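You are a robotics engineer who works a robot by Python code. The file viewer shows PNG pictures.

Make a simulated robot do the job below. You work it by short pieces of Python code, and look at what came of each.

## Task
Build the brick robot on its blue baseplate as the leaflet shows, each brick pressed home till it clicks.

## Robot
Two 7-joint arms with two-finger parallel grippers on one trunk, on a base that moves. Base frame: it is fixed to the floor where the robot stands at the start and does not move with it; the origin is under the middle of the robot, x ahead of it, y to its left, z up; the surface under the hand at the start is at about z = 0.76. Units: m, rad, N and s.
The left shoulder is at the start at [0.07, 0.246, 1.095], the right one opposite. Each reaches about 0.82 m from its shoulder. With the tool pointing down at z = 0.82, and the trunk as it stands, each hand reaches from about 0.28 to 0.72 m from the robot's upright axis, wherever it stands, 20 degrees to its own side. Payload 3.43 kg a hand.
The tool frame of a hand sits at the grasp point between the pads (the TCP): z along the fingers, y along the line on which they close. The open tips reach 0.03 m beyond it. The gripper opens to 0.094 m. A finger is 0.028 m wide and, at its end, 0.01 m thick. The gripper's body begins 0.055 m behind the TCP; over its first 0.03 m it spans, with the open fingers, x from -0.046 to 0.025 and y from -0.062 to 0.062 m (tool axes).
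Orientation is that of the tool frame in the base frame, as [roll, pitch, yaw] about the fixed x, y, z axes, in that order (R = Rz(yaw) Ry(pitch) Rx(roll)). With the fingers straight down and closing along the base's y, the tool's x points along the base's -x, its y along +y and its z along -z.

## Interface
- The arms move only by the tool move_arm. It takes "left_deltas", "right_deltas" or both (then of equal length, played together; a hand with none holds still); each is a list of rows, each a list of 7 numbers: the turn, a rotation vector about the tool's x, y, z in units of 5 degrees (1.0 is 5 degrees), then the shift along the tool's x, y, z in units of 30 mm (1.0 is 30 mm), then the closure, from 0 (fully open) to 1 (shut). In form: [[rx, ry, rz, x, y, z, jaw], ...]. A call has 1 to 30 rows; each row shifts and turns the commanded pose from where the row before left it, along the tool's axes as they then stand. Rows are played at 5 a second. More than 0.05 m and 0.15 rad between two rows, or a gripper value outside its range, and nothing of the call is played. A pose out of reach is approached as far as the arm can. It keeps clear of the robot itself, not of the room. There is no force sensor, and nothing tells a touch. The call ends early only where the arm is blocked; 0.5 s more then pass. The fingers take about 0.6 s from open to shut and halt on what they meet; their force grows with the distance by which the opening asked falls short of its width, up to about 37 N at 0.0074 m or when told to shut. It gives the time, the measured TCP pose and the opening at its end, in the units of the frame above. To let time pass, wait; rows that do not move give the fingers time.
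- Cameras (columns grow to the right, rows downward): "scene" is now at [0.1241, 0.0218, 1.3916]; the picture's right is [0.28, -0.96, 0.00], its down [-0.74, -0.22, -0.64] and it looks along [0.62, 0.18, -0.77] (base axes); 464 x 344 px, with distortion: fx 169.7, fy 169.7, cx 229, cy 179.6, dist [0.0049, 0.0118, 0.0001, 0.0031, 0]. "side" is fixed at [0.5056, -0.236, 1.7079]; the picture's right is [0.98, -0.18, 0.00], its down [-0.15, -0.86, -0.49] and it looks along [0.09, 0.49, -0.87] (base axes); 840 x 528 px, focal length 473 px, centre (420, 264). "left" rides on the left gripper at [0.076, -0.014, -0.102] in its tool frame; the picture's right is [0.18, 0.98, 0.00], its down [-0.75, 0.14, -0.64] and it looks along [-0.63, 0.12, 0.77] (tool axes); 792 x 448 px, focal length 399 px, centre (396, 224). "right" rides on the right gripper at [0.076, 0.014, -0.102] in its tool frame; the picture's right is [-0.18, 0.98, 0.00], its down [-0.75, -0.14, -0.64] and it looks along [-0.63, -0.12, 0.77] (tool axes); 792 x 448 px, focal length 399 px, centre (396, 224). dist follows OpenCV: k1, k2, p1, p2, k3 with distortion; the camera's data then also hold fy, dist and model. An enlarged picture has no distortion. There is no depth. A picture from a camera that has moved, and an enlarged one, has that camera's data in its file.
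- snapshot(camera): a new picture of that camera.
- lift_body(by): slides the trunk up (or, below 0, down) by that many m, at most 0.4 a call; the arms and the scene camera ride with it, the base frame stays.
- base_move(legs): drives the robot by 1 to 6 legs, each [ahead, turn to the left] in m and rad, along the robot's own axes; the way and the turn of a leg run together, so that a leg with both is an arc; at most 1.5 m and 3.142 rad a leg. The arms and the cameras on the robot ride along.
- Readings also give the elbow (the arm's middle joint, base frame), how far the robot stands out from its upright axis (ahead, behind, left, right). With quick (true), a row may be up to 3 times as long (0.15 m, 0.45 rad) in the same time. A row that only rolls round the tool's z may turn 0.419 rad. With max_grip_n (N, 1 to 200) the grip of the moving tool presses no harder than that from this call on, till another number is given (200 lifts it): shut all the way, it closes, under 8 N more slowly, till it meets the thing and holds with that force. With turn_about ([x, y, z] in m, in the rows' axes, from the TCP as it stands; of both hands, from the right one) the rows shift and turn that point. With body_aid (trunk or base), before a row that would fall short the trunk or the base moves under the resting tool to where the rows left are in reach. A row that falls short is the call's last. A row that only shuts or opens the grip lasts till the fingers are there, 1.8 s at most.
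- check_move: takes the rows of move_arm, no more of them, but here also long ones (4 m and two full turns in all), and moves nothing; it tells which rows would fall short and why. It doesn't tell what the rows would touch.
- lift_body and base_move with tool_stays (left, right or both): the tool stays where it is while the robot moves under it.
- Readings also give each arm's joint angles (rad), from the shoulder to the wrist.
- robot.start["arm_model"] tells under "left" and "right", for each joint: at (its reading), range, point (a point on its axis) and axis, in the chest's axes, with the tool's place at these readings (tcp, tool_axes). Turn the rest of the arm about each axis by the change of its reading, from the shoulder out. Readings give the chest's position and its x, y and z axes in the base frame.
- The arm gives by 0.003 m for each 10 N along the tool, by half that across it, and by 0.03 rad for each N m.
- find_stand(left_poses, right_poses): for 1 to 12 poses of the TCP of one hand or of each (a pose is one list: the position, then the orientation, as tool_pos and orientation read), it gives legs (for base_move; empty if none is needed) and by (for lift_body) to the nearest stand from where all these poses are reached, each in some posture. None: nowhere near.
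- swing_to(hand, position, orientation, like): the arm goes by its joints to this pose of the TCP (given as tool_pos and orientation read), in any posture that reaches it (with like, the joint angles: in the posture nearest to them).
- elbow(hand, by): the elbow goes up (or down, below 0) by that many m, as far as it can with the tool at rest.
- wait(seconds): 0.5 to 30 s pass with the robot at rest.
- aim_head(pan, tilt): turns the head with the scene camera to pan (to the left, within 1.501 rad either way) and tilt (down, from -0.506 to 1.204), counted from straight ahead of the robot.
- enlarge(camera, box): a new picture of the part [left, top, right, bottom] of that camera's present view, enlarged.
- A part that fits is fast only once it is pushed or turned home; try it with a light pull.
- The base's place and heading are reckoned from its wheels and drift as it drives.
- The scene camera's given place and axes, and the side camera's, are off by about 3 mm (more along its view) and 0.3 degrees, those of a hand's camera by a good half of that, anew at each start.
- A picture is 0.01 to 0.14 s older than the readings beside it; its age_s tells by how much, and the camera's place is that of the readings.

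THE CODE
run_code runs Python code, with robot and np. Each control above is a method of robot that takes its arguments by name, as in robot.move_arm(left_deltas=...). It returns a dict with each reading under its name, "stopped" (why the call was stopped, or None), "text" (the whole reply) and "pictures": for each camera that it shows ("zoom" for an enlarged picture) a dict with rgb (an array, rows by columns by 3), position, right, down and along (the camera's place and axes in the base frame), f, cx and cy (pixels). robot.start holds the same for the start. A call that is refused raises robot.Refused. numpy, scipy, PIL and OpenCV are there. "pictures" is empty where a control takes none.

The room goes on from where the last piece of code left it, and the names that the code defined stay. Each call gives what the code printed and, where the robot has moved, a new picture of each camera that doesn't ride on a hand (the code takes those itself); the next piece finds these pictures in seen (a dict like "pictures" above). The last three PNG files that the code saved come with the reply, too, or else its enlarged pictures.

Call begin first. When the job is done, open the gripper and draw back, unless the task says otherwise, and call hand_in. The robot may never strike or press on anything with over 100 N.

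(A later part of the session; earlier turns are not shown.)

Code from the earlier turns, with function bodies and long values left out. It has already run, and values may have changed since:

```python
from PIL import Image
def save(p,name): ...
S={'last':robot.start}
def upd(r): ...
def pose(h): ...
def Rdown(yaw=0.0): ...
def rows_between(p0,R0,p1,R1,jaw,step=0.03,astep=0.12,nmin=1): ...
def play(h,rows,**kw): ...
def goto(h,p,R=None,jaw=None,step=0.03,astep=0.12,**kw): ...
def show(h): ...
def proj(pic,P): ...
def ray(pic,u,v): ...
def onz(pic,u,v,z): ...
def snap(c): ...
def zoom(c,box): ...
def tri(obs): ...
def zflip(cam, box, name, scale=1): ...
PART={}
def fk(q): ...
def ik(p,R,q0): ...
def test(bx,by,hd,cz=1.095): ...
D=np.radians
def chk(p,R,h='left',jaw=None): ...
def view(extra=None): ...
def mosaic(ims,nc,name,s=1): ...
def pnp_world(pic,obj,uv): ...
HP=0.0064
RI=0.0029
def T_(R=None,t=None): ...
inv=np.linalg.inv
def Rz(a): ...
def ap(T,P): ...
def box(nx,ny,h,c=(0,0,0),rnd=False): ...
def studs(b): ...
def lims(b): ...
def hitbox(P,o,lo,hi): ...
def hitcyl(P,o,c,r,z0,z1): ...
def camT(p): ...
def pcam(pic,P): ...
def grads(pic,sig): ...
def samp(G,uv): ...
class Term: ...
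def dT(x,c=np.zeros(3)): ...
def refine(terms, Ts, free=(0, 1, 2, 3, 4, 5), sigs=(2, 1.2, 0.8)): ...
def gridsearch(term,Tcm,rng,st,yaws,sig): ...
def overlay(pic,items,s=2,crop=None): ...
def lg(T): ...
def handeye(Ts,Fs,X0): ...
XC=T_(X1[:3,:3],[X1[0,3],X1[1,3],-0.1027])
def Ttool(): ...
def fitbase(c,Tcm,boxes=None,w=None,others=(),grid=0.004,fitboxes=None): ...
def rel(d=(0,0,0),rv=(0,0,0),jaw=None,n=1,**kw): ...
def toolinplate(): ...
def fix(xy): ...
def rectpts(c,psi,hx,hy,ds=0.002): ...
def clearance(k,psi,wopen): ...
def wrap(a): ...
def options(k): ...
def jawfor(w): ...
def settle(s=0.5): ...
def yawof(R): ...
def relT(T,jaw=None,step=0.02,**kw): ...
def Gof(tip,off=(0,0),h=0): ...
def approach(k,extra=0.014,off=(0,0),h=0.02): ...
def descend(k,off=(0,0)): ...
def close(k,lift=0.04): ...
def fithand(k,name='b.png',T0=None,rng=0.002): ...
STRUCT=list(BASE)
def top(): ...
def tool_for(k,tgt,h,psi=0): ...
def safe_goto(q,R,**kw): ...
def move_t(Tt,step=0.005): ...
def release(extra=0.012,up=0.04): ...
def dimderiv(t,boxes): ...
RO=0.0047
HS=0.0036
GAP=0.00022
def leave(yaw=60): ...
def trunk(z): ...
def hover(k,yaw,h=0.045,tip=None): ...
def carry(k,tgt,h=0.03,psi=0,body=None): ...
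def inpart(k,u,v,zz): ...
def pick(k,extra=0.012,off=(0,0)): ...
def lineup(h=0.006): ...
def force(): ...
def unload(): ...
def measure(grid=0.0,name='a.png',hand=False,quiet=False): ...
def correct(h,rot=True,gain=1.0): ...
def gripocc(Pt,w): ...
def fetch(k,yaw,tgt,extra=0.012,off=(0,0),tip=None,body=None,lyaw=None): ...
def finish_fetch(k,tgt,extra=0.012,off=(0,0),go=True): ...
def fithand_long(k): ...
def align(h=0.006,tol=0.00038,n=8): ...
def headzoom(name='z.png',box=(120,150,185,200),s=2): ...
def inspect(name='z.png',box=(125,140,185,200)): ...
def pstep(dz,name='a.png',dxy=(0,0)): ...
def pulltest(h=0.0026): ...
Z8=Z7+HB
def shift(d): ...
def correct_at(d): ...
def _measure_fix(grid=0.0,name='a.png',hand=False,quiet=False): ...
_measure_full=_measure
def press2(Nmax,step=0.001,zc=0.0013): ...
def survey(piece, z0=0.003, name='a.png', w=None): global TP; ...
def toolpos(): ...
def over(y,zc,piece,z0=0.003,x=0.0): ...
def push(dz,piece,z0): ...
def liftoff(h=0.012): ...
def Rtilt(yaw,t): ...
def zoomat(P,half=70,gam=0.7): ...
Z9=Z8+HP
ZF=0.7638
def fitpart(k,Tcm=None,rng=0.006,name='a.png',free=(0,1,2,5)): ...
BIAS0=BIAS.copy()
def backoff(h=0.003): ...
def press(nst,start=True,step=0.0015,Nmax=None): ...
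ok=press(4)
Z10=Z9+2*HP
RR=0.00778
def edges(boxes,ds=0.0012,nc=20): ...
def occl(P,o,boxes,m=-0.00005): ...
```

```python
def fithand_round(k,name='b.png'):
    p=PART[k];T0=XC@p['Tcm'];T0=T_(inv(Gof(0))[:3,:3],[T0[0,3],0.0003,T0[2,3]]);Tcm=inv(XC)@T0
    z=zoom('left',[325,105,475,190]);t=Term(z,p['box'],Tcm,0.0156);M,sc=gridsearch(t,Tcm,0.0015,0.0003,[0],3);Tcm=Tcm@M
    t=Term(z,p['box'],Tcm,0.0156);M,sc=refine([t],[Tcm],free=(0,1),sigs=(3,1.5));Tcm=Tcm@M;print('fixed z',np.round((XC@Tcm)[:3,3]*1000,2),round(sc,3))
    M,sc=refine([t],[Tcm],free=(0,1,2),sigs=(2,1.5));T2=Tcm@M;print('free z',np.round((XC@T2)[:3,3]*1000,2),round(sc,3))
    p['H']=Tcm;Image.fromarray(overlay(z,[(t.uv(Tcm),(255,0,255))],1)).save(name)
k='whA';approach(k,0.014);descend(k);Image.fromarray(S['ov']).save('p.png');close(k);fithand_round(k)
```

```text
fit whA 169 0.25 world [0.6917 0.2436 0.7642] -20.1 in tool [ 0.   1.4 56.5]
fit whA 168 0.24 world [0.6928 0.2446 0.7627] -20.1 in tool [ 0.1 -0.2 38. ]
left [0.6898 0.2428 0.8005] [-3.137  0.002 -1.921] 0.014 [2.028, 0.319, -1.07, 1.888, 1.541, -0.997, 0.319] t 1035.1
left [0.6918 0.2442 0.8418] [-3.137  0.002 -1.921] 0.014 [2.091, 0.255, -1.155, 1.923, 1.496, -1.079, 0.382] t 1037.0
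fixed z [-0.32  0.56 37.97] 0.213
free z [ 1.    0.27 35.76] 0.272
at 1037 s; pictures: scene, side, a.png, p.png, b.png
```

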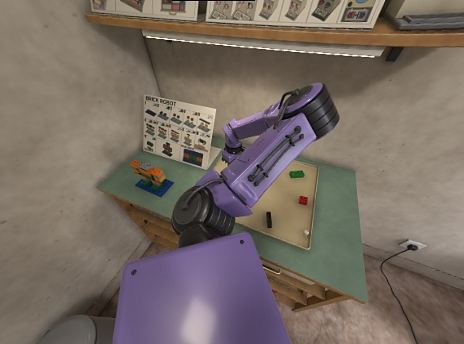

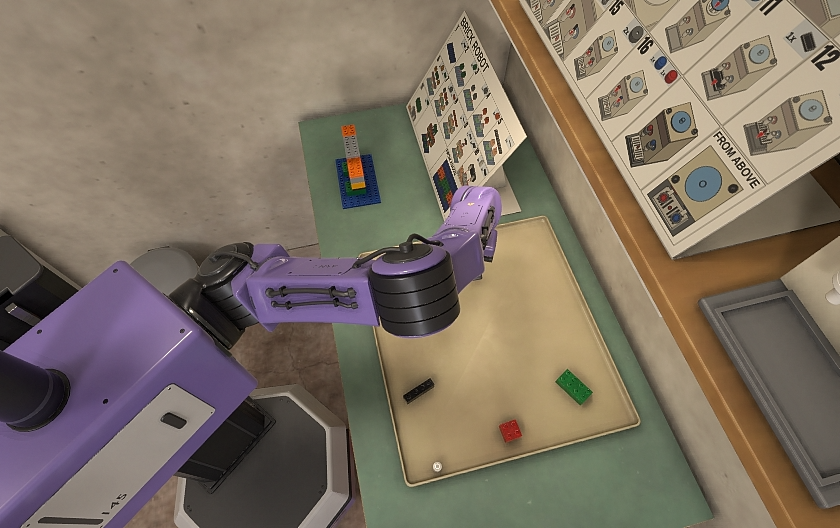

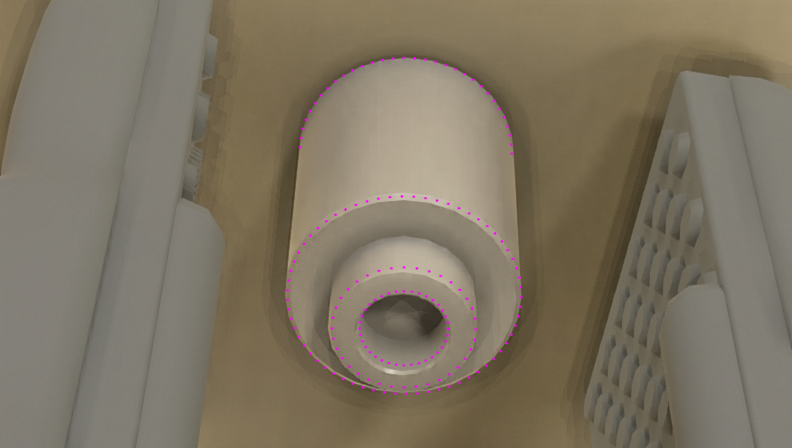

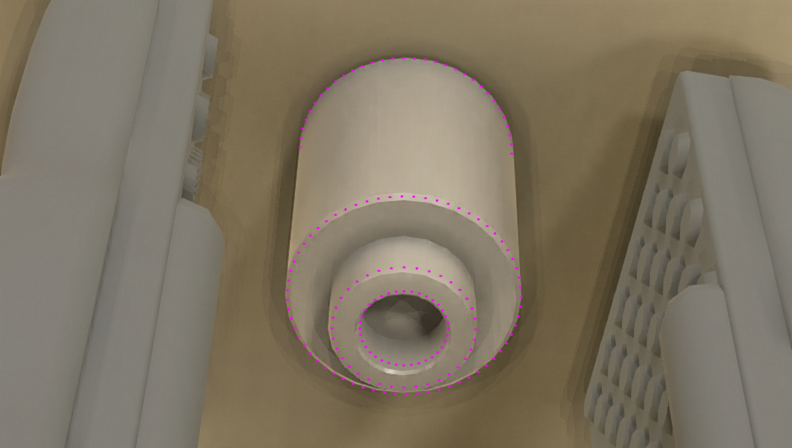

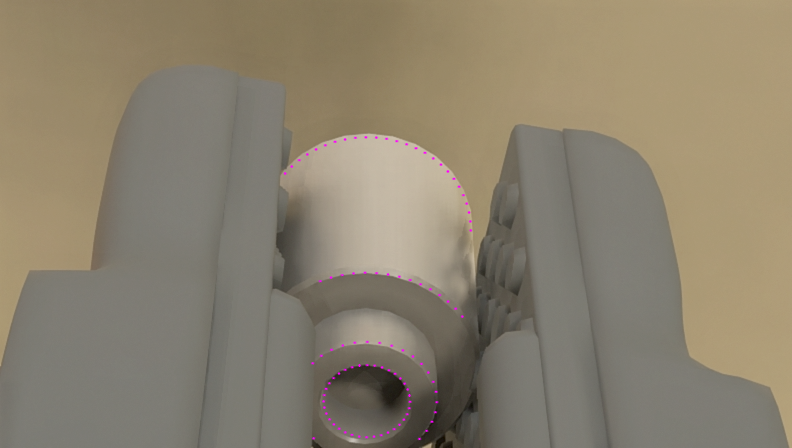

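```python
def setdepth(k,zt):
    p=PART[k];H=p['H'].copy();q=ap(H,np.array([[0,-RR,0]]))[0]   # near point of the bottom rim, camera frame
    z0=(XC@H)[2,3];d=(XC[:3,:3]@q);H[:3,3]+=q*(zt-z0)/d[2]
    z=zoom('left',[325,105,475,190]);t=Term(z,p['box'],H,0.0156,kinds=(3,));M,sc=refine([t],[H],free=(0,1),sigs=(2.5,1.5));H=H@M
    p['H']=H;print('H',np.round((XC@H)[:3,3]*1000,2),round(sc,2));t=Term(z,p['box'],H,0.0156);Image.fromarray(overlay(z,[(t.uv(H),(255,0,255))],1)).save('b.png')
def _measure_round(grid=0.0,name='a.png',hand=False,quiet=False):
    return _measure_full(grid,name,False,quiet)
def touchcal(k):
    p=PART[k]
    for h in (0.012,0.0075):
        want=S['F']@S['tgt']@T_(None,[-0.003,0,h]);move_t(XC@T_(p['H'][:3,:3],want[:3,3])@inv(p['H'])@inv(XC));measure()
    S['cmd']=S['E'][2]
    for i in range(10):
        z0=S['E'][2];E=pstep(0.001)
        if force()>3.5 and abs(z0-E[2])<0.00025: break
    zs=E[2];backoff(0.003);print('stall',zs*1000)
    setdepth(k,(XC@p['H'])[2,3]-(0.00428-zs));measure()
_measure=_measure_round
setdepth('whA',0.0367)
carry('whA',(-0.008,0.024,Z10),body=1.10);E=measure(0.004)
if np.abs(E[:2]).max()<0.0045:
    correct(0.02);measure();touchcal('whA')
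```

```text
H [ 0.59  0.41 36.7 ] 0.4
left [0.4702 0.5901 0.9537] [ 3.14  -0.003 -1.526] 0.014 [2.639, 1.058, -2.251, 1.484, 1.545, -1.569, 0.246] t 1044.3
  err mm [-1.04  0.59 29.42] deg [-0.17  0.22  0.1 ] | n 1020 0.36 plate [0.4801 0.5651 0.766 ] [ 0.  -0.1  2.5]
  err mm [-0.41  0.95 19.46] deg [-0.2   0.2   0.14] | n 1012 0.35 plate [0.4795 0.5654 0.7658] [ 0.  -0.1  2.4]
  err mm [-2.8   0.03 11.78] deg [-0.18  0.19  0.13] | n 981 0.35 plate [0.479  0.5637 0.7655] [ 0.  -0.1  2.4]
  err mm [-3.67 -0.39  7.64] deg [-0.19  0.17  0.15] | n 970 0.35 plate [0.4794 0.5645 0.7659] [ 0.  -0.1  2.4]
  cmd 6.6 err [-3.61 -0.36  6.51] [-0.2  0.2  0.1] slip [0. 0. 0.] ~N -0 z 0.9303 tilt [ 0.  -0.1] 
  cmd 5.6 err [-3.55 -0.35  5.39] [-0.2  0.2  0.1] slip [0. 0. 0.] ~N -1 z 0.9288 tilt [ 0.  -0.1] 
  cmd 4.6 err [-3.49 -0.29  4.2 ] [-0.2  0.2  0.1] slip [0. 0. 0.] ~N -1 z 0.9278 tilt [ 0.  -0.1] 
  cmd 3.6 err [-3.48 -0.28  4.22] [-0.2  0.2  0.1] slip [0. 0. 0.] ~N 2 z 0.9279 tilt [ 0.  -0.1] 
  cmd 2.6 err [-3.43 -0.26  3.88] [-0.1  0.1  0.1] slip [0. 0. 0.] ~N 4 z 0.9275 tilt [ 0.1 -0.2] 
  cmd 1.6 err [-3.43 -0.25  3.86] [-0.   0.1  0.1] slip [0. 0. 0.] ~N 7 z 0.9275 tilt [ 0.2 -0.1] 
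  err mm [-3.31 -0.21  6.26] deg [-0.18  0.17  0.13] | n 964 0.35 plate [0.4793 0.5647 0.7663] [ 0.1 -0.1  2.4]
stall 3.8636160772709536
H [ 0.82  0.35 36.28] 0.48
  err mm [-3.25 -0.45  6.68] deg [-0.18  0.17  0.13] | n 960 0.35 plate [0.4793 0.5647 0.7663] [ 0.1 -0.1  2.4]
at 1057 s; pictures: scene, side, b.png, a.png
```

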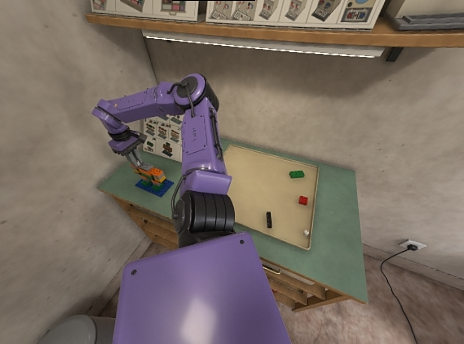

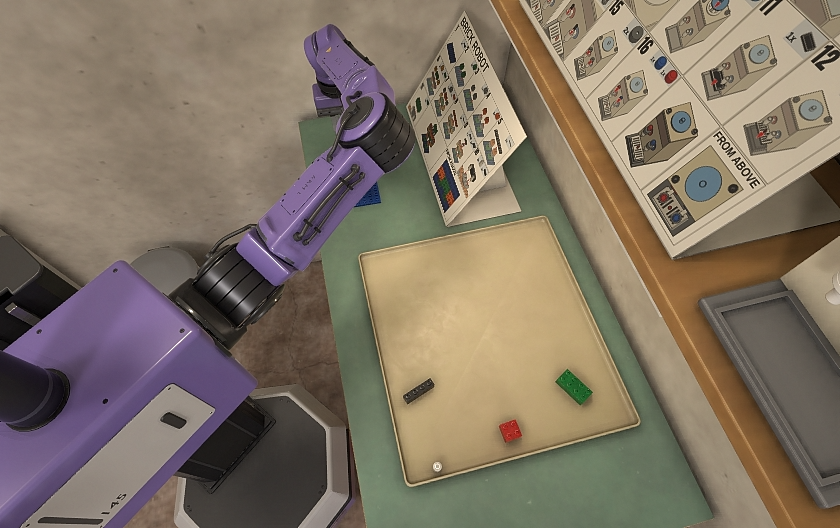

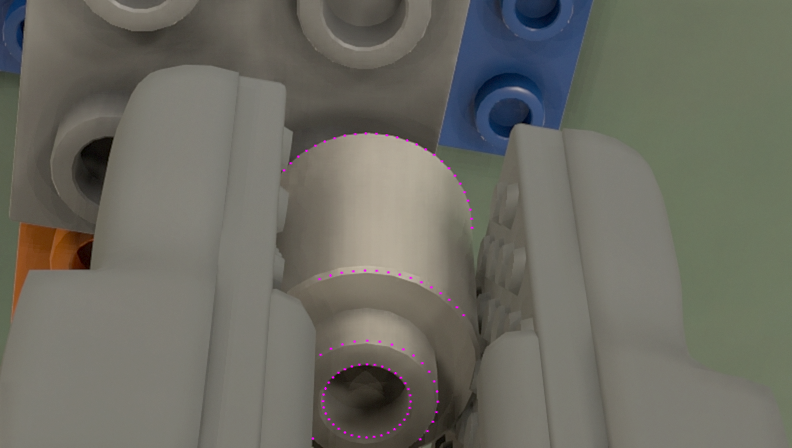

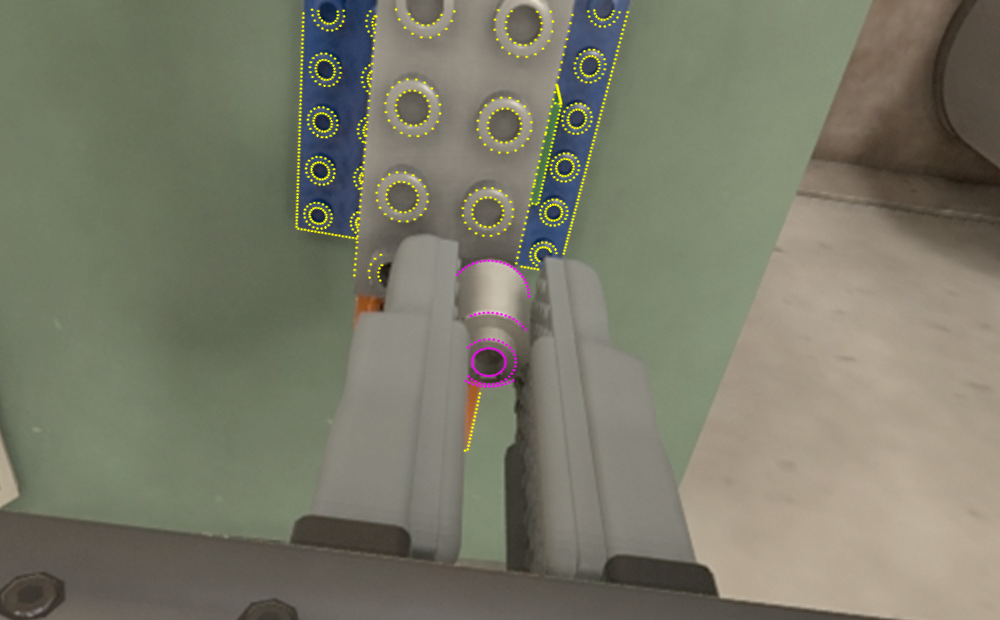

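```python
def press1():
    S['cmd']=S['E'][2]
    for i in range(16):
        z0=S['E'][2];E=pstep(0.001)
        if force()>9 and abs(z0-E[2])<0.00015: break
        if force()>13: break
    print('home' if E[2]<0.0007 else 'not home');return E[2]<0.0007
a=align(0.0062,0.0004,8);print(a)
if np.abs(S['E'][:2]).max()<0.0005: ok=press1()
```

```text
err mm [0.29 0.03 6.47] deg [-0.18  0.19  0.15] | n 995 0.36 plate [0.4786 0.5657 0.7661] [ 0.1 -0.1  2.4]
True
  cmd 5.5 err [0.43 0.09 5.28] [-0.2  0.2  0.1] slip [ 0. -0.  0.] ~N -1 z 0.9293 tilt [ 0.1 -0.1] 
  cmd 4.5 err [0.55 0.16 4.14] [-0.2  0.2  0.1] slip [ 0. -0.  0.] ~N -1 z 0.9279 tilt [ 0.1 -0.1] 
  cmd 3.5 err [-0.22 -0.05  3.38] [-0.1  0.2  0.2] slip [ 0. -0.  0.] ~N -0 z 0.926 tilt [ 0.1 -0.2] 
  cmd 2.5 err [-0.22 -0.05  3.14] [-0.1  0.2  0.2] slip [ 0. -0.  0.] ~N 2 z 0.9258 tilt [ 0.1 -0.2] 
  cmd 1.5 err [-0.21 -0.06  2.83] [-0.1  0.2  0.2] slip [ 0. -0.  0.] ~N 5 z 0.9261 tilt [ 0.1 -0.2] 
  cmd 0.5 err [-0.21 -0.08  2.73] [-0.1  0.2  0.1] slip [ 0. -0.  0.] ~N 8 z 0.926 tilt [ 0.1 -0.2] 
  cmd -0.5 err [-0.21 -0.04  1.07] [-0.1  0.2  0.1] slip [ 0. -0.  0.] ~N 5 z 0.9247 tilt [ 0.1 -0.2] 
  cmd -1.5 err [-0.22 -0.06  0.84] [-0.1  0.2  0.1] slip [ 0. -0.  0.] ~N 8 z 0.9244 tilt [ 0.1 -0.2] 
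  cmd -2.5 err [-0.22 -0.06  0.01] [-0.   0.1  0.1] slip [ 0. -0.  0.] ~N 8 z 0.925 tilt [ 0.2 -0.1] 
  cmd -3.5 err [-0.22 -0.05 -0.  ] [0.  0.1 0.1] slip [ 0. -0.  0.] ~N 12 z 0.925 tilt [ 0.1 -0.1] 
home
at 1067 s; pictures: scene, side, a.png
```

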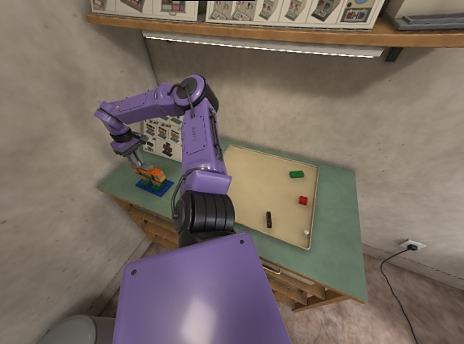

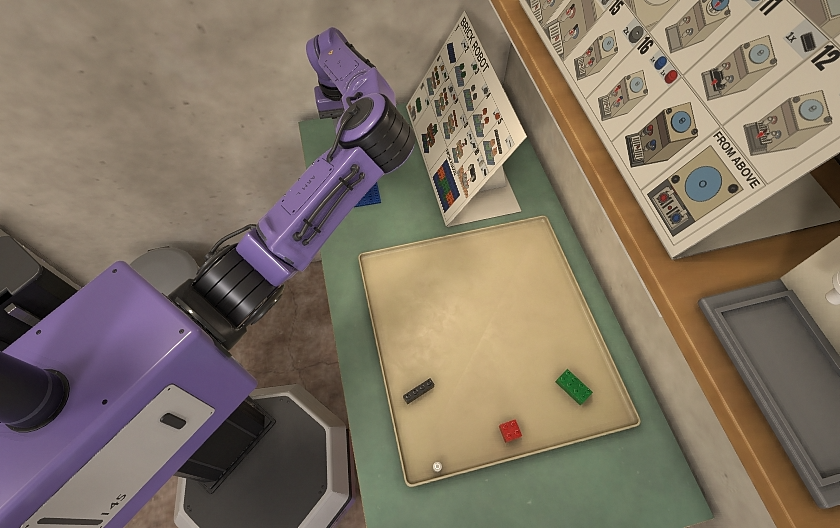

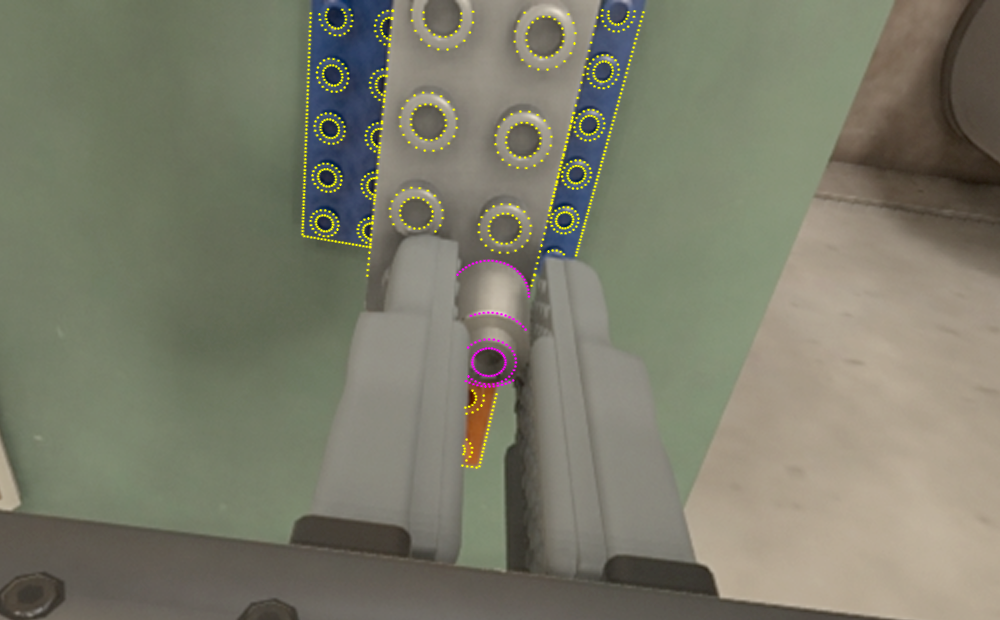

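```python
unload();release();leave(80);trunk(1.15)
hover('whB',93.5);fitpart('whB',free=(0,1));save(view(),'l.png')
z=zoom('left',[320,50,480,140]);save(z,'b.png')
```

```text
left [0.4696 0.5896 0.963 ] [ 3.141  0.001 -1.525] 0.028 [2.634, 1.047, -2.26, 1.484, 1.552, -1.59, 0.255] t 1071.4
trunk [0.0824, 0.0002, 1.1469] None
left [ 0.5631 -0.1403  0.8453] [-3.138  0.    -1.506] 0.075 [2.367, -0.258, -0.154, 2.042, 0.867, -0.508, 1.962] t 1083.3
fit whB 168 0.27 world [ 0.5623 -0.1333  0.7638] 3.5 in tool [-7.   0.7 81.5]
at 1083 s; pictures: scene, side, a.png, l.png, b.png
```

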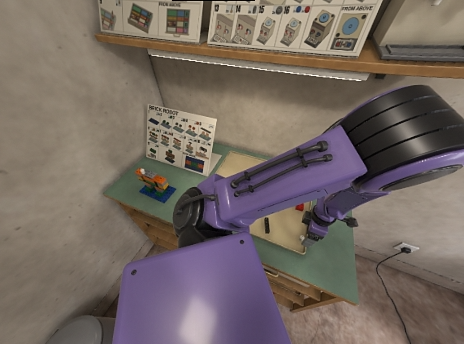

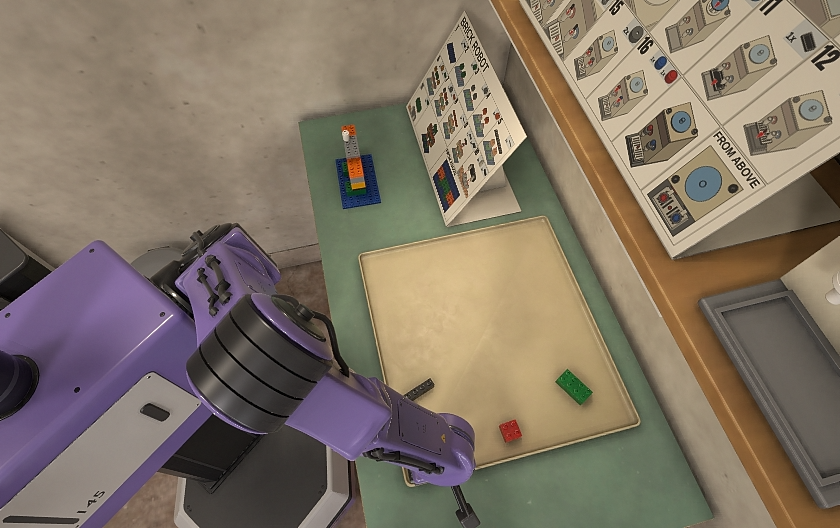

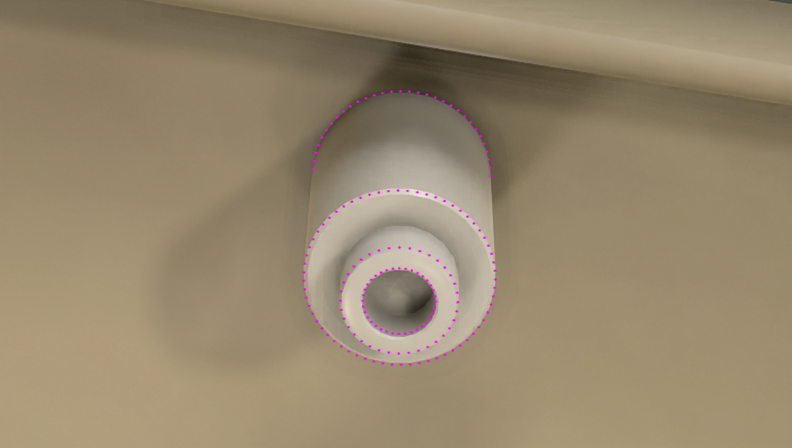

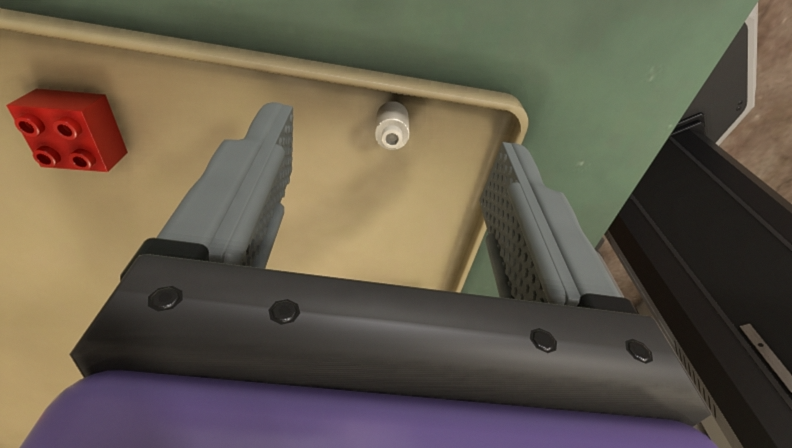

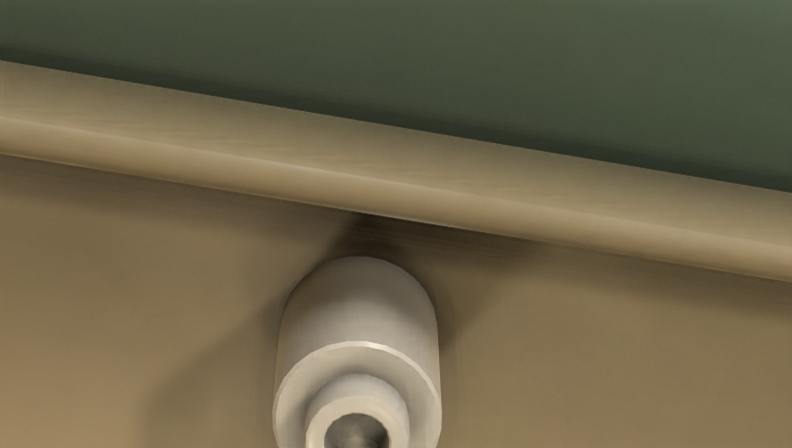

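```python
k='whB';print([np.round(inpart(k,395,93.5,zz)*1000,1) for zz in (0,0.008,0.014)])
approach(k,0.014,(0,0.003));descend(k,(0,0.003));zr=S['last']['left_tool_pos'][2];Image.fromarray(S['ov']).save('p.png');close(k);fithand_round(k)
assert abs(S['last']['left_grip_width']-0.014)<0.0015
setdepth(k,zr-ZF)
carry(k,(-0.008,-0.024,Z10),body=1.10);E=measure(0.004)
if np.abs(E[:2]).max()<0.0045:
    correct(0.02);measure();touchcal(k)
```

```text
[array([  0.7, -11.4,   0. ]), array([  1.2, -14.6,   8. ]), array([  1.7, -17. ,  14. ])]
fit whB 169 0.24 world [ 0.5623 -0.1319  0.7614] 3.8 in tool [ 1.9  1.  58.6]
fit whB 168 0.24 world [ 0.562  -0.1322  0.7637] 3.8 in tool [ 4.  -0.4 36.2]
left [ 0.5615 -0.1282  0.7999] [ 3.136 -0.004 -1.513] 0.0143 [2.236, -0.173, -0.138, 2.009, 0.86, -0.37, 1.845] t 1088.1
left [ 0.5615 -0.1273  0.8404] [ 3.136 -0.004 -1.513] 0.0143 [2.363, -0.218, -0.154, 2.07, 0.859, -0.468, 1.908] t 1090.0
fixed z [ 4.03  0.34 36.22] 0.254
free z [ 4.37  0.27 35.63] 0.26
H [ 4.2   0.35 36.1 ] 0.31
trunk [0.0825, 0.0006, 1.102] None
left [0.4691 0.5459 0.9536] [ 3.136 -0.002 -1.53 ] 0.0143 [2.63, 0.881, -2.138, 1.689, 1.382, -1.412, 0.187] t 1100.8
  err mm [-2.15  0.81 28.82] deg [-0.2   0.38 -0.11] | n 1290 0.35 plate [0.4779 0.5653 0.7671] [ 0.1 -0.1  2.5]
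  err mm [ 0.13  0.77 19.69] deg [ 0.07 -0.06  0.37] | n 1270 0.35 plate [0.4798 0.5653 0.7665] [ 0.2 -0.1  2.5]
  err mm [-2.79 -0.6  12.22] deg [ 0.08 -0.08  0.38] | n 1176 0.34 plate [0.4789 0.5656 0.7668] [ 0.  -0.1  2.6]
  err mm [-2.67 -0.63  7.37] deg [ 0.07 -0.08  0.39] | n 1148 0.34 plate [0.4798 0.5652 0.766 ] [ 0.  -0.1  2.6]
  cmd 6.4 err [-2.62 -0.62  6.25] [ 0.1 -0.1  0.4] slip [0. 0. 0.] ~N -0 z 0.9308 tilt [ 0.  -0.1] 
  cmd 5.4 err [-2.56 -0.58  5.08] [ 0.1 -0.1  0.4] slip [0. 0. 0.] ~N -1 z 0.9276 tilt [ 0.  -0.1] 
  cmd 4.4 err [-3.25 -0.23  3.86] [ 0.1 -0.1  0.4] slip [0. 0. 0.] ~N -2 z 0.9266 tilt [ 0.  -0.1] 
  cmd 3.4 err [-3.22 -0.25  3.9 ] [ 0.1 -0.1  0.4] slip [0. 0. 0.] ~N 2 z 0.9266 tilt [ 0.  -0.1] 
  cmd 2.4 err [-3.2  -0.22  3.66] [ 0.1 -0.1  0.4] slip [0. 0. 0.] ~N 4 z 0.9263 tilt [ 0. -0.] 
  err mm [-3.06 -0.4   6.18] deg [ 0.07 -0.08  0.38] | n 1144 0.35 plate [0.4797 0.5665 0.7666] [ 0.2 -0.2  2.5]
stall 3.65507614262206
H [ 4.52  0.3  35.48] 0.58
  err mm [-3.02 -0.73  6.81] deg [ 0.07 -0.08  0.38] | n 1143 0.34 plate [0.4797 0.5665 0.7666] [ 0.2 -0.2  2.5]
at 1112 s; pictures: scene, side, p.png, b.png, a.png
```

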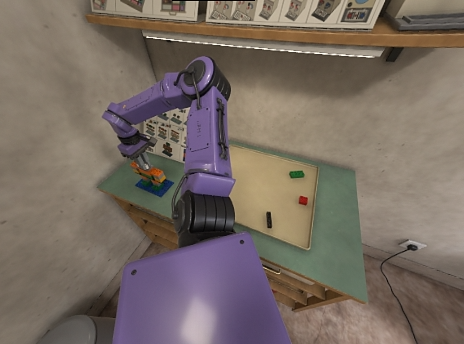

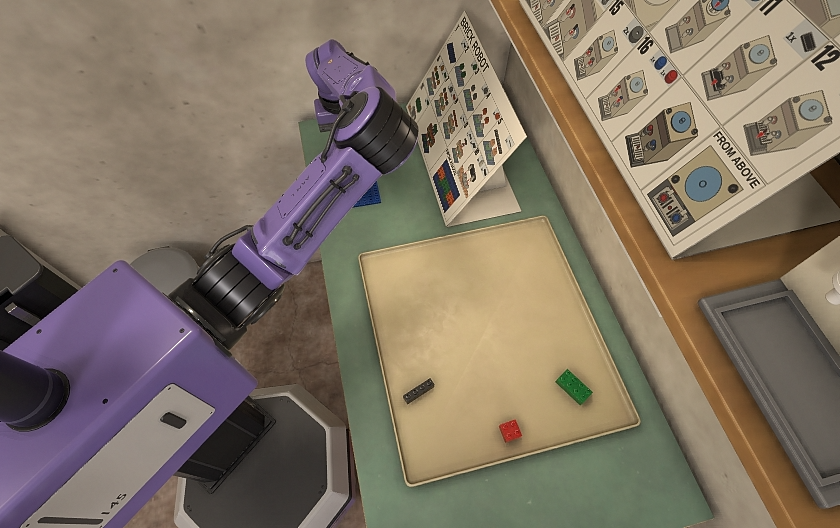

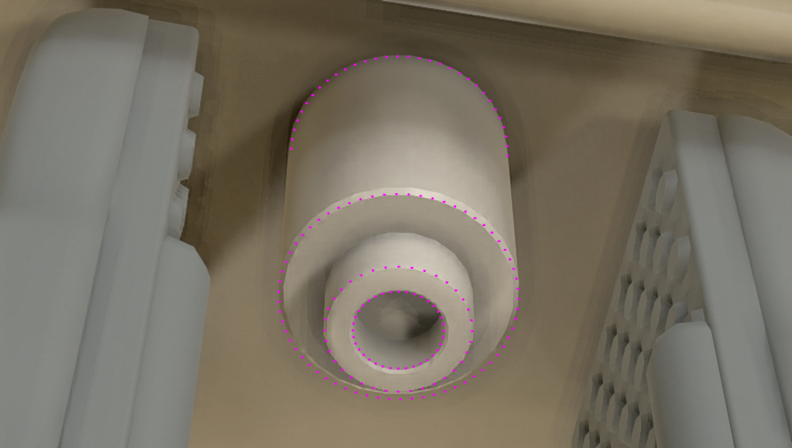

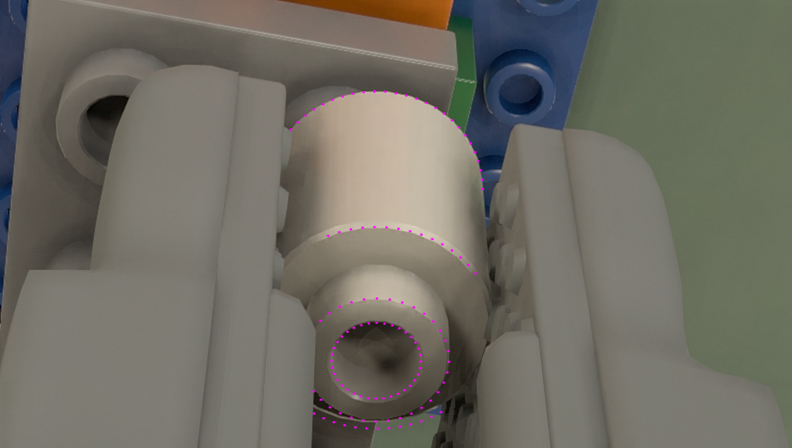

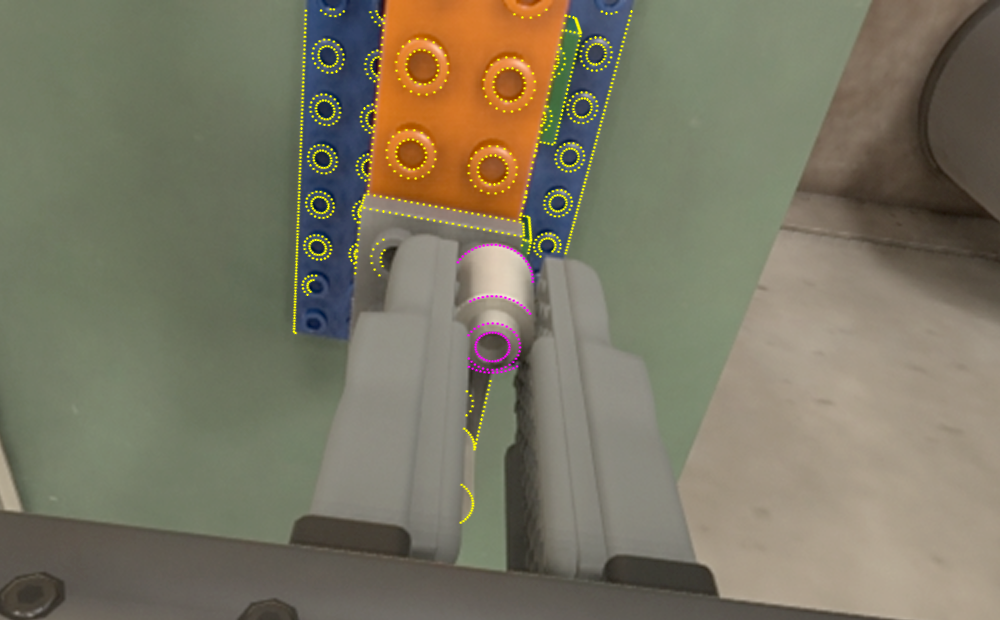

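```python
BIAS=BIAS0+[-0.0002,0,0];measure()
a=align(0.0062,0.0004,8);print(a)
if np.abs(S['E'][:2]).max()<0.0005: ok=press1()
```

```text
err mm [-2.82 -0.73  6.81] deg [ 0.07 -0.08  0.38] | n 1143 0.35 plate [0.4797 0.5665 0.7666] [ 0.2 -0.2  2.5]
  err mm [-0.15  0.    6.32] deg [ 0.08 -0.08 -0.11] | n 1185 0.35 plate [0.4795 0.5651 0.7659] [ 0.1 -0.1  2.6]
True
  cmd 5.3 err [-0.16  0.04  5.47] [ 0.1 -0.1 -0.1] slip [0. 0. 0.] ~N 1 z 0.9287 tilt [ 0.1 -0.1] 
  cmd 4.3 err [-0.08  0.08  4.31] [ 0.1 -0.1 -0.1] slip [0. 0. 0.] ~N -0 z 0.9277 tilt [ 0.1 -0.1] 
  cmd 3.3 err [ 0.11 -0.23  3.54] [ 0.1 -0.1 -0. ] slip [0. 0. 0.] ~N 1 z 0.9266 tilt [ 0.1 -0.1] 
  cmd 2.3 err [ 0.09 -0.24  3.25] [ 0.1 -0.1 -0. ] slip [0. 0. 0.] ~N 3 z 0.9263 tilt [ 0.1 -0.1] 
  cmd 1.3 err [ 0.09 -0.25  2.85] [ 0.1 -0.1 -0. ] slip [0. 0. 0.] ~N 5 z 0.9261 tilt [ 0. -0.] 
  cmd 0.3 err [ 0.08 -0.24  2.67] [ 0.1 -0.1 -0. ] slip [0. 0. 0.] ~N 8 z 0.926 tilt [ 0. -0.] 
  cmd -0.7 err [ 0.1  -0.22  1.25] [ 0.1 -0.1 -0. ] slip [0. 0. 0.] ~N 6 z 0.9238 tilt [ 0.1 -0. ] 
  cmd -1.7 err [ 0.09 -0.21  0.05] [ 0.1 -0.1 -0. ] slip [0. 0. 0.] ~N 6 z 0.922 tilt [ 0.1 -0. ] 
  cmd -2.7 err [ 0.09 -0.21  0.05] [ 0.1 -0.1 -0. ] slip [0. 0. 0.] ~N 9 z 0.922 tilt [ 0.1 -0. ] 
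home
at 1123 s; pictures: scene, side, a.png
```

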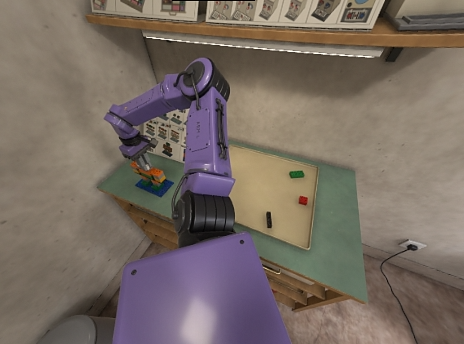

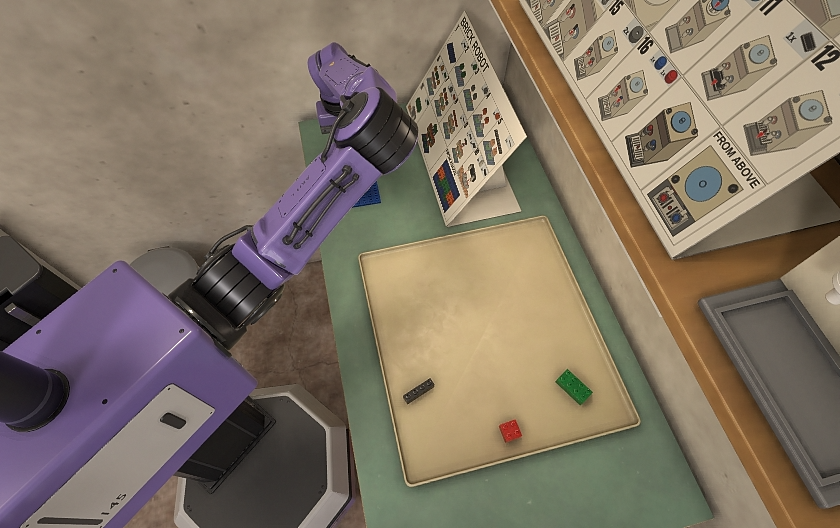

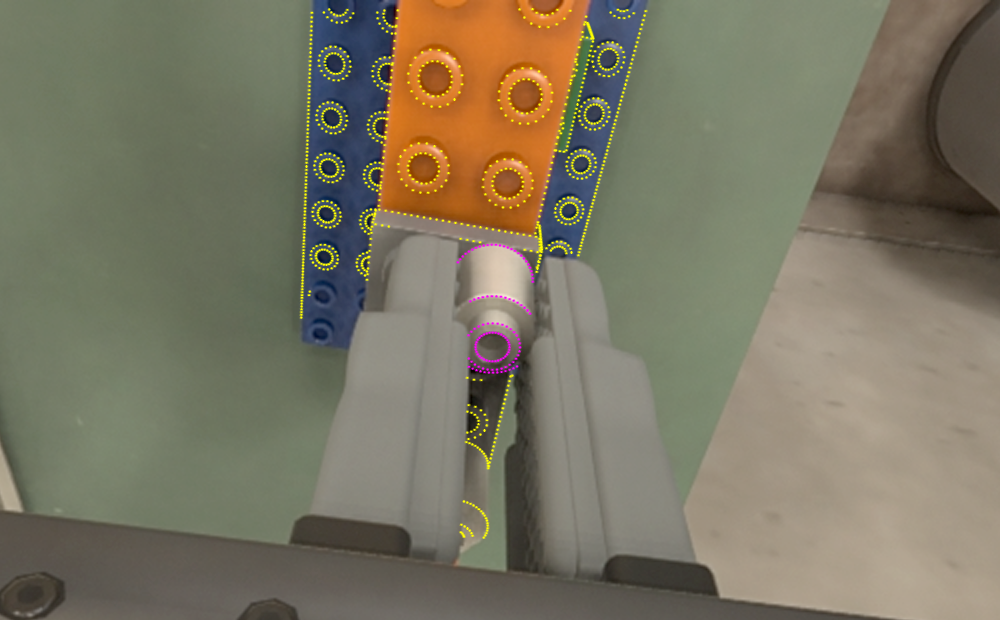

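```python
unload();release();_measure=_measure_full;BIAS=BIAS0.copy()
leave(60);trunk(1.17);hover('bk14',24,tip=0.008);fitpart('bk14',name=None)
finish_fetch('bk14',None,0.012,go=False)
carry('bk14',(0.008,0,Z10),h=0.036,body=1.10);measure(0.004)
```

```text
left [0.4727 0.5436 0.9628] [-3.139  0.003 -1.528] 0.0281 [2.637, 0.86, -2.152, 1.689, 1.379, -1.429, 0.197] t 1126.6
trunk [0.0819, 0.0008, 1.17] None
left [0.5413 0.0078 0.8457] [-3.14  -0.001 -2.72 ] 0.0751 [2.334, -0.141, -0.38, 2.381, 1.644, -0.426, -0.365] t 1137.7
fit bk14 400 0.34 world [0.55   0.0094 0.7622] -65.7 in tool [-8.7 -2.  83.5]
fit bk14 400 0.37 world [0.5507 0.0097 0.7634] -65.8 in tool [-0.7  0.9 58.4]
fit bk14 397 0.38 world [0.5502 0.0103 0.7637] -65.9 in tool [-0.5  0.1 37. ]
left [0.5499 0.0098 0.8007] [ 3.137 -0.003 -2.72 ] 0.0144 [2.166, -0.052, -0.358, 2.269, 1.854, -0.382, -0.599] t 1142.5
left [0.5499 0.0083 0.843 ] [ 3.136 -0.001 -2.72 ] 0.0144 [2.313, -0.098, -0.387, 2.346, 1.604, -0.401, -0.363] t 1144.4
hand bk14 242 0.4 pos mm [-0.64  0.39 37.28] rot deg [-0.08 -0.49 -0.1 ]
trunk [0.0813, -0.0007, 1.1026] None
left [0.4867 0.566  0.9619] [-3.137 -0.006 -1.532] 0.0144 [2.681, 0.925, -2.178, 1.564, 1.391, -1.475, 0.267] t 1154.7
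  err mm [-3.21  0.79 36.54] deg [-0.13 -0.91 -0.09] | n 1876 0.34 plate [0.4796 0.566  0.7665] [0.3 0.7 2.4]
at 1155 s; pictures: scene, side, p.png, b.png, a.png
```

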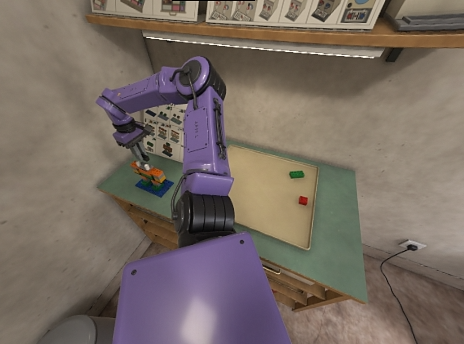

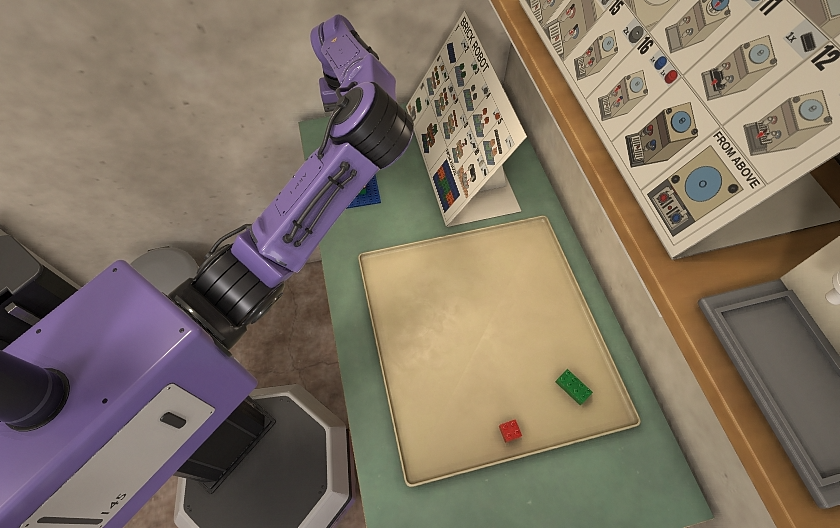

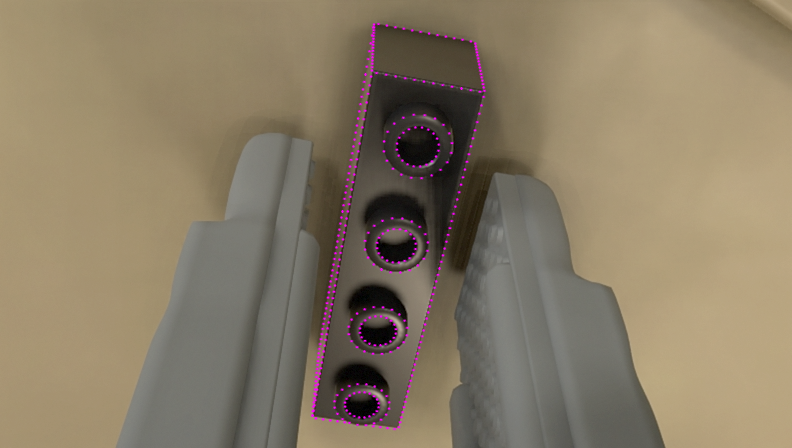

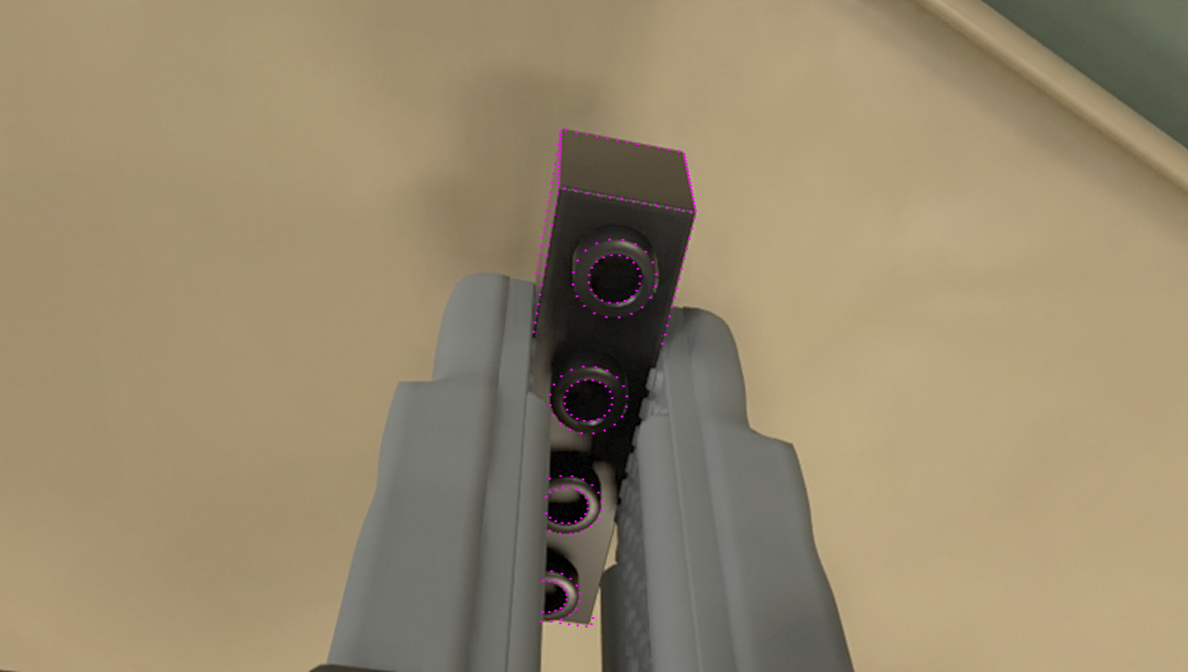

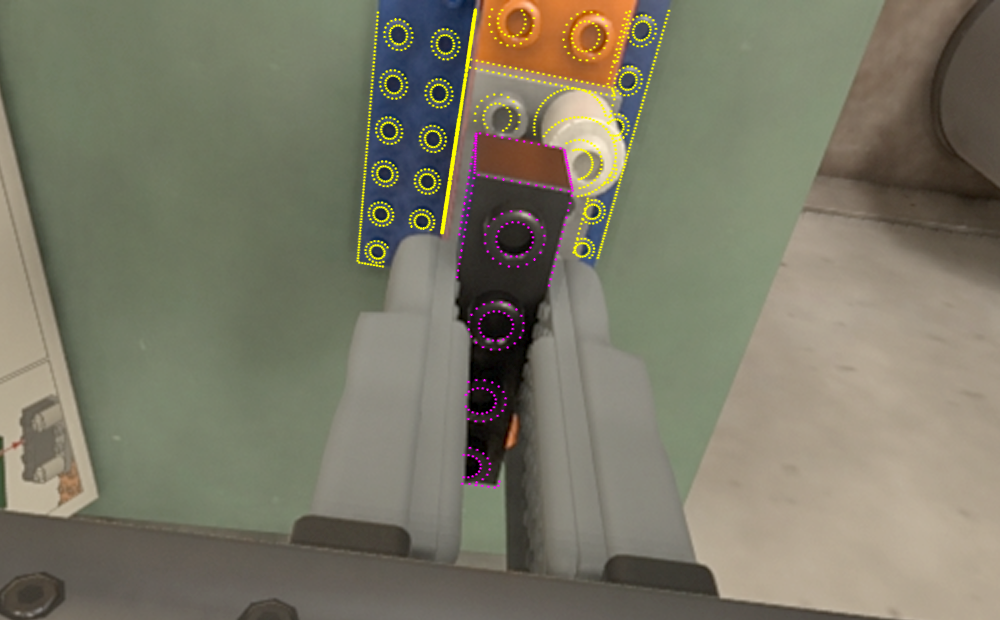

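```python
_Term=Term if '_Term' not in globals() else _Term
class Term(_Term):
    def __init__(s,pic,boxes,Tcm,w,others=(),kinds=(0,1,2,3,4),fitboxes=None):
        _Term.__init__(s,pic,boxes,Tcm,w,others,kinds,fitboxes)
        if len(boxes)>3 and len(s.P):
            o=inv(Tcm)[:3,3];v=o-s.P;v/=np.linalg.norm(v,axis=1)[:,None]
            side=(s.K>=2)&(np.abs(np.abs(s.P[:,0])-(0.016-GAP))<1e-5)&(np.abs(v[:,0])<0.2)
            # on the side faces seen edge-on keep only the uppermost edges
            topm=side&(s.K==2)&(s.P[:,2]>Z8+0.001)
            keep=~side|topm
            s.P,s.K,s.n=s.P[keep],s.K[keep],s.n[keep]
S['F']=None;measure(0.003);measure()
```

```text
err mm [-0.92  0.69 36.84] deg [-0.11 -0.08 -0.05] | n 1139 0.34 plate [0.4796 0.566  0.7662] [ 0.3 -0.1  2.4]
  err mm [-0.92  0.69 36.84] deg [-0.11 -0.08 -0.04] | n 1134 0.34 plate [0.4796 0.566  0.7662] [ 0.3 -0.1  2.4]
at 1155 s; pictures: a.png
```

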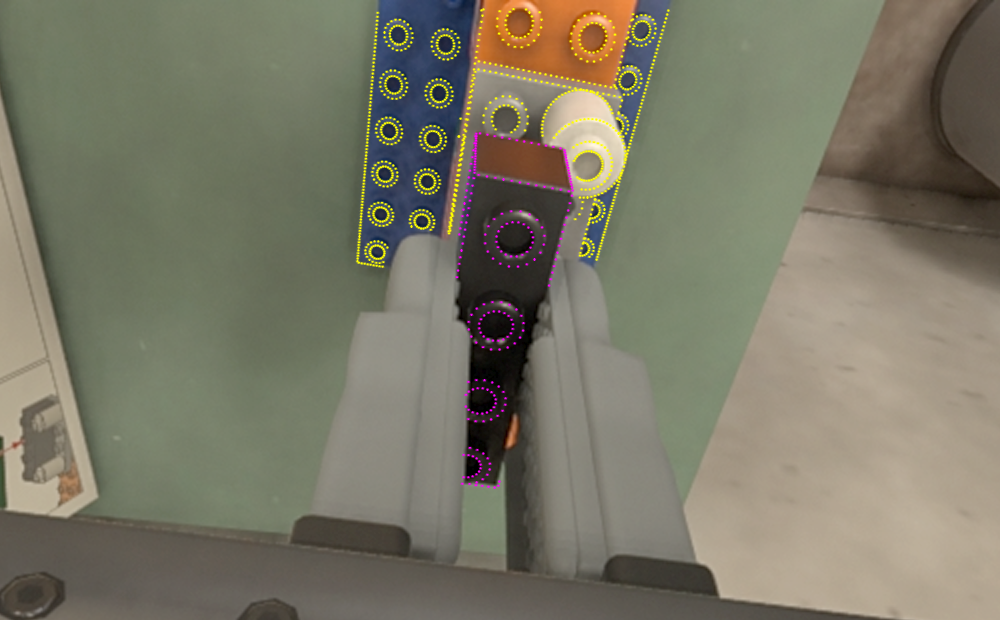

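```python
def to(d):
    p=PART[S['k']];want=S['F']@T_(None,BIAS)@S['tgt']@T_(None,d);move_t(XC@T_(p['H'][:3,:3],want[:3,3])@inv(p['H'])@inv(XC));return measure()
for h in (0.027,0.018,0.012,0.0075):
    E=to([0.0015,0.0005,h])
    if abs(E[2]-h)>0.0015 or abs(E[0]-0.0015)>0.0011 or abs(E[1]-0.0005)>0.001: print('off');break
headzoom(box=(125,145,170,185))
```

```text
err mm [ 2.1   0.99 26.49] deg [-0.1  -0.02 -0.04] | n 1003 0.34 plate [0.4791 0.5657 0.7662] [ 0.3 -0.2  2.4]
  err mm [ 1.58  0.8  17.98] deg [-0.1  -0.02 -0.07] | n 941 0.34 plate [0.4797 0.5664 0.7669] [ 0.3 -0.2  2.3]
  err mm [ 0.99  0.6  12.35] deg [-0.11 -0.03 -0.03] | n 936 0.34 plate [0.4781 0.5658 0.7662] [ 0.3 -0.2  2.4]
  err mm [1.46 0.08 7.59] deg [-0.11 -0.03 -0.05] | n 938 0.34 plate [0.4789 0.5651 0.7654] [ 0.3 -0.2  2.3]
at 1160 s; pictures: scene, side, a.png, z.png
```

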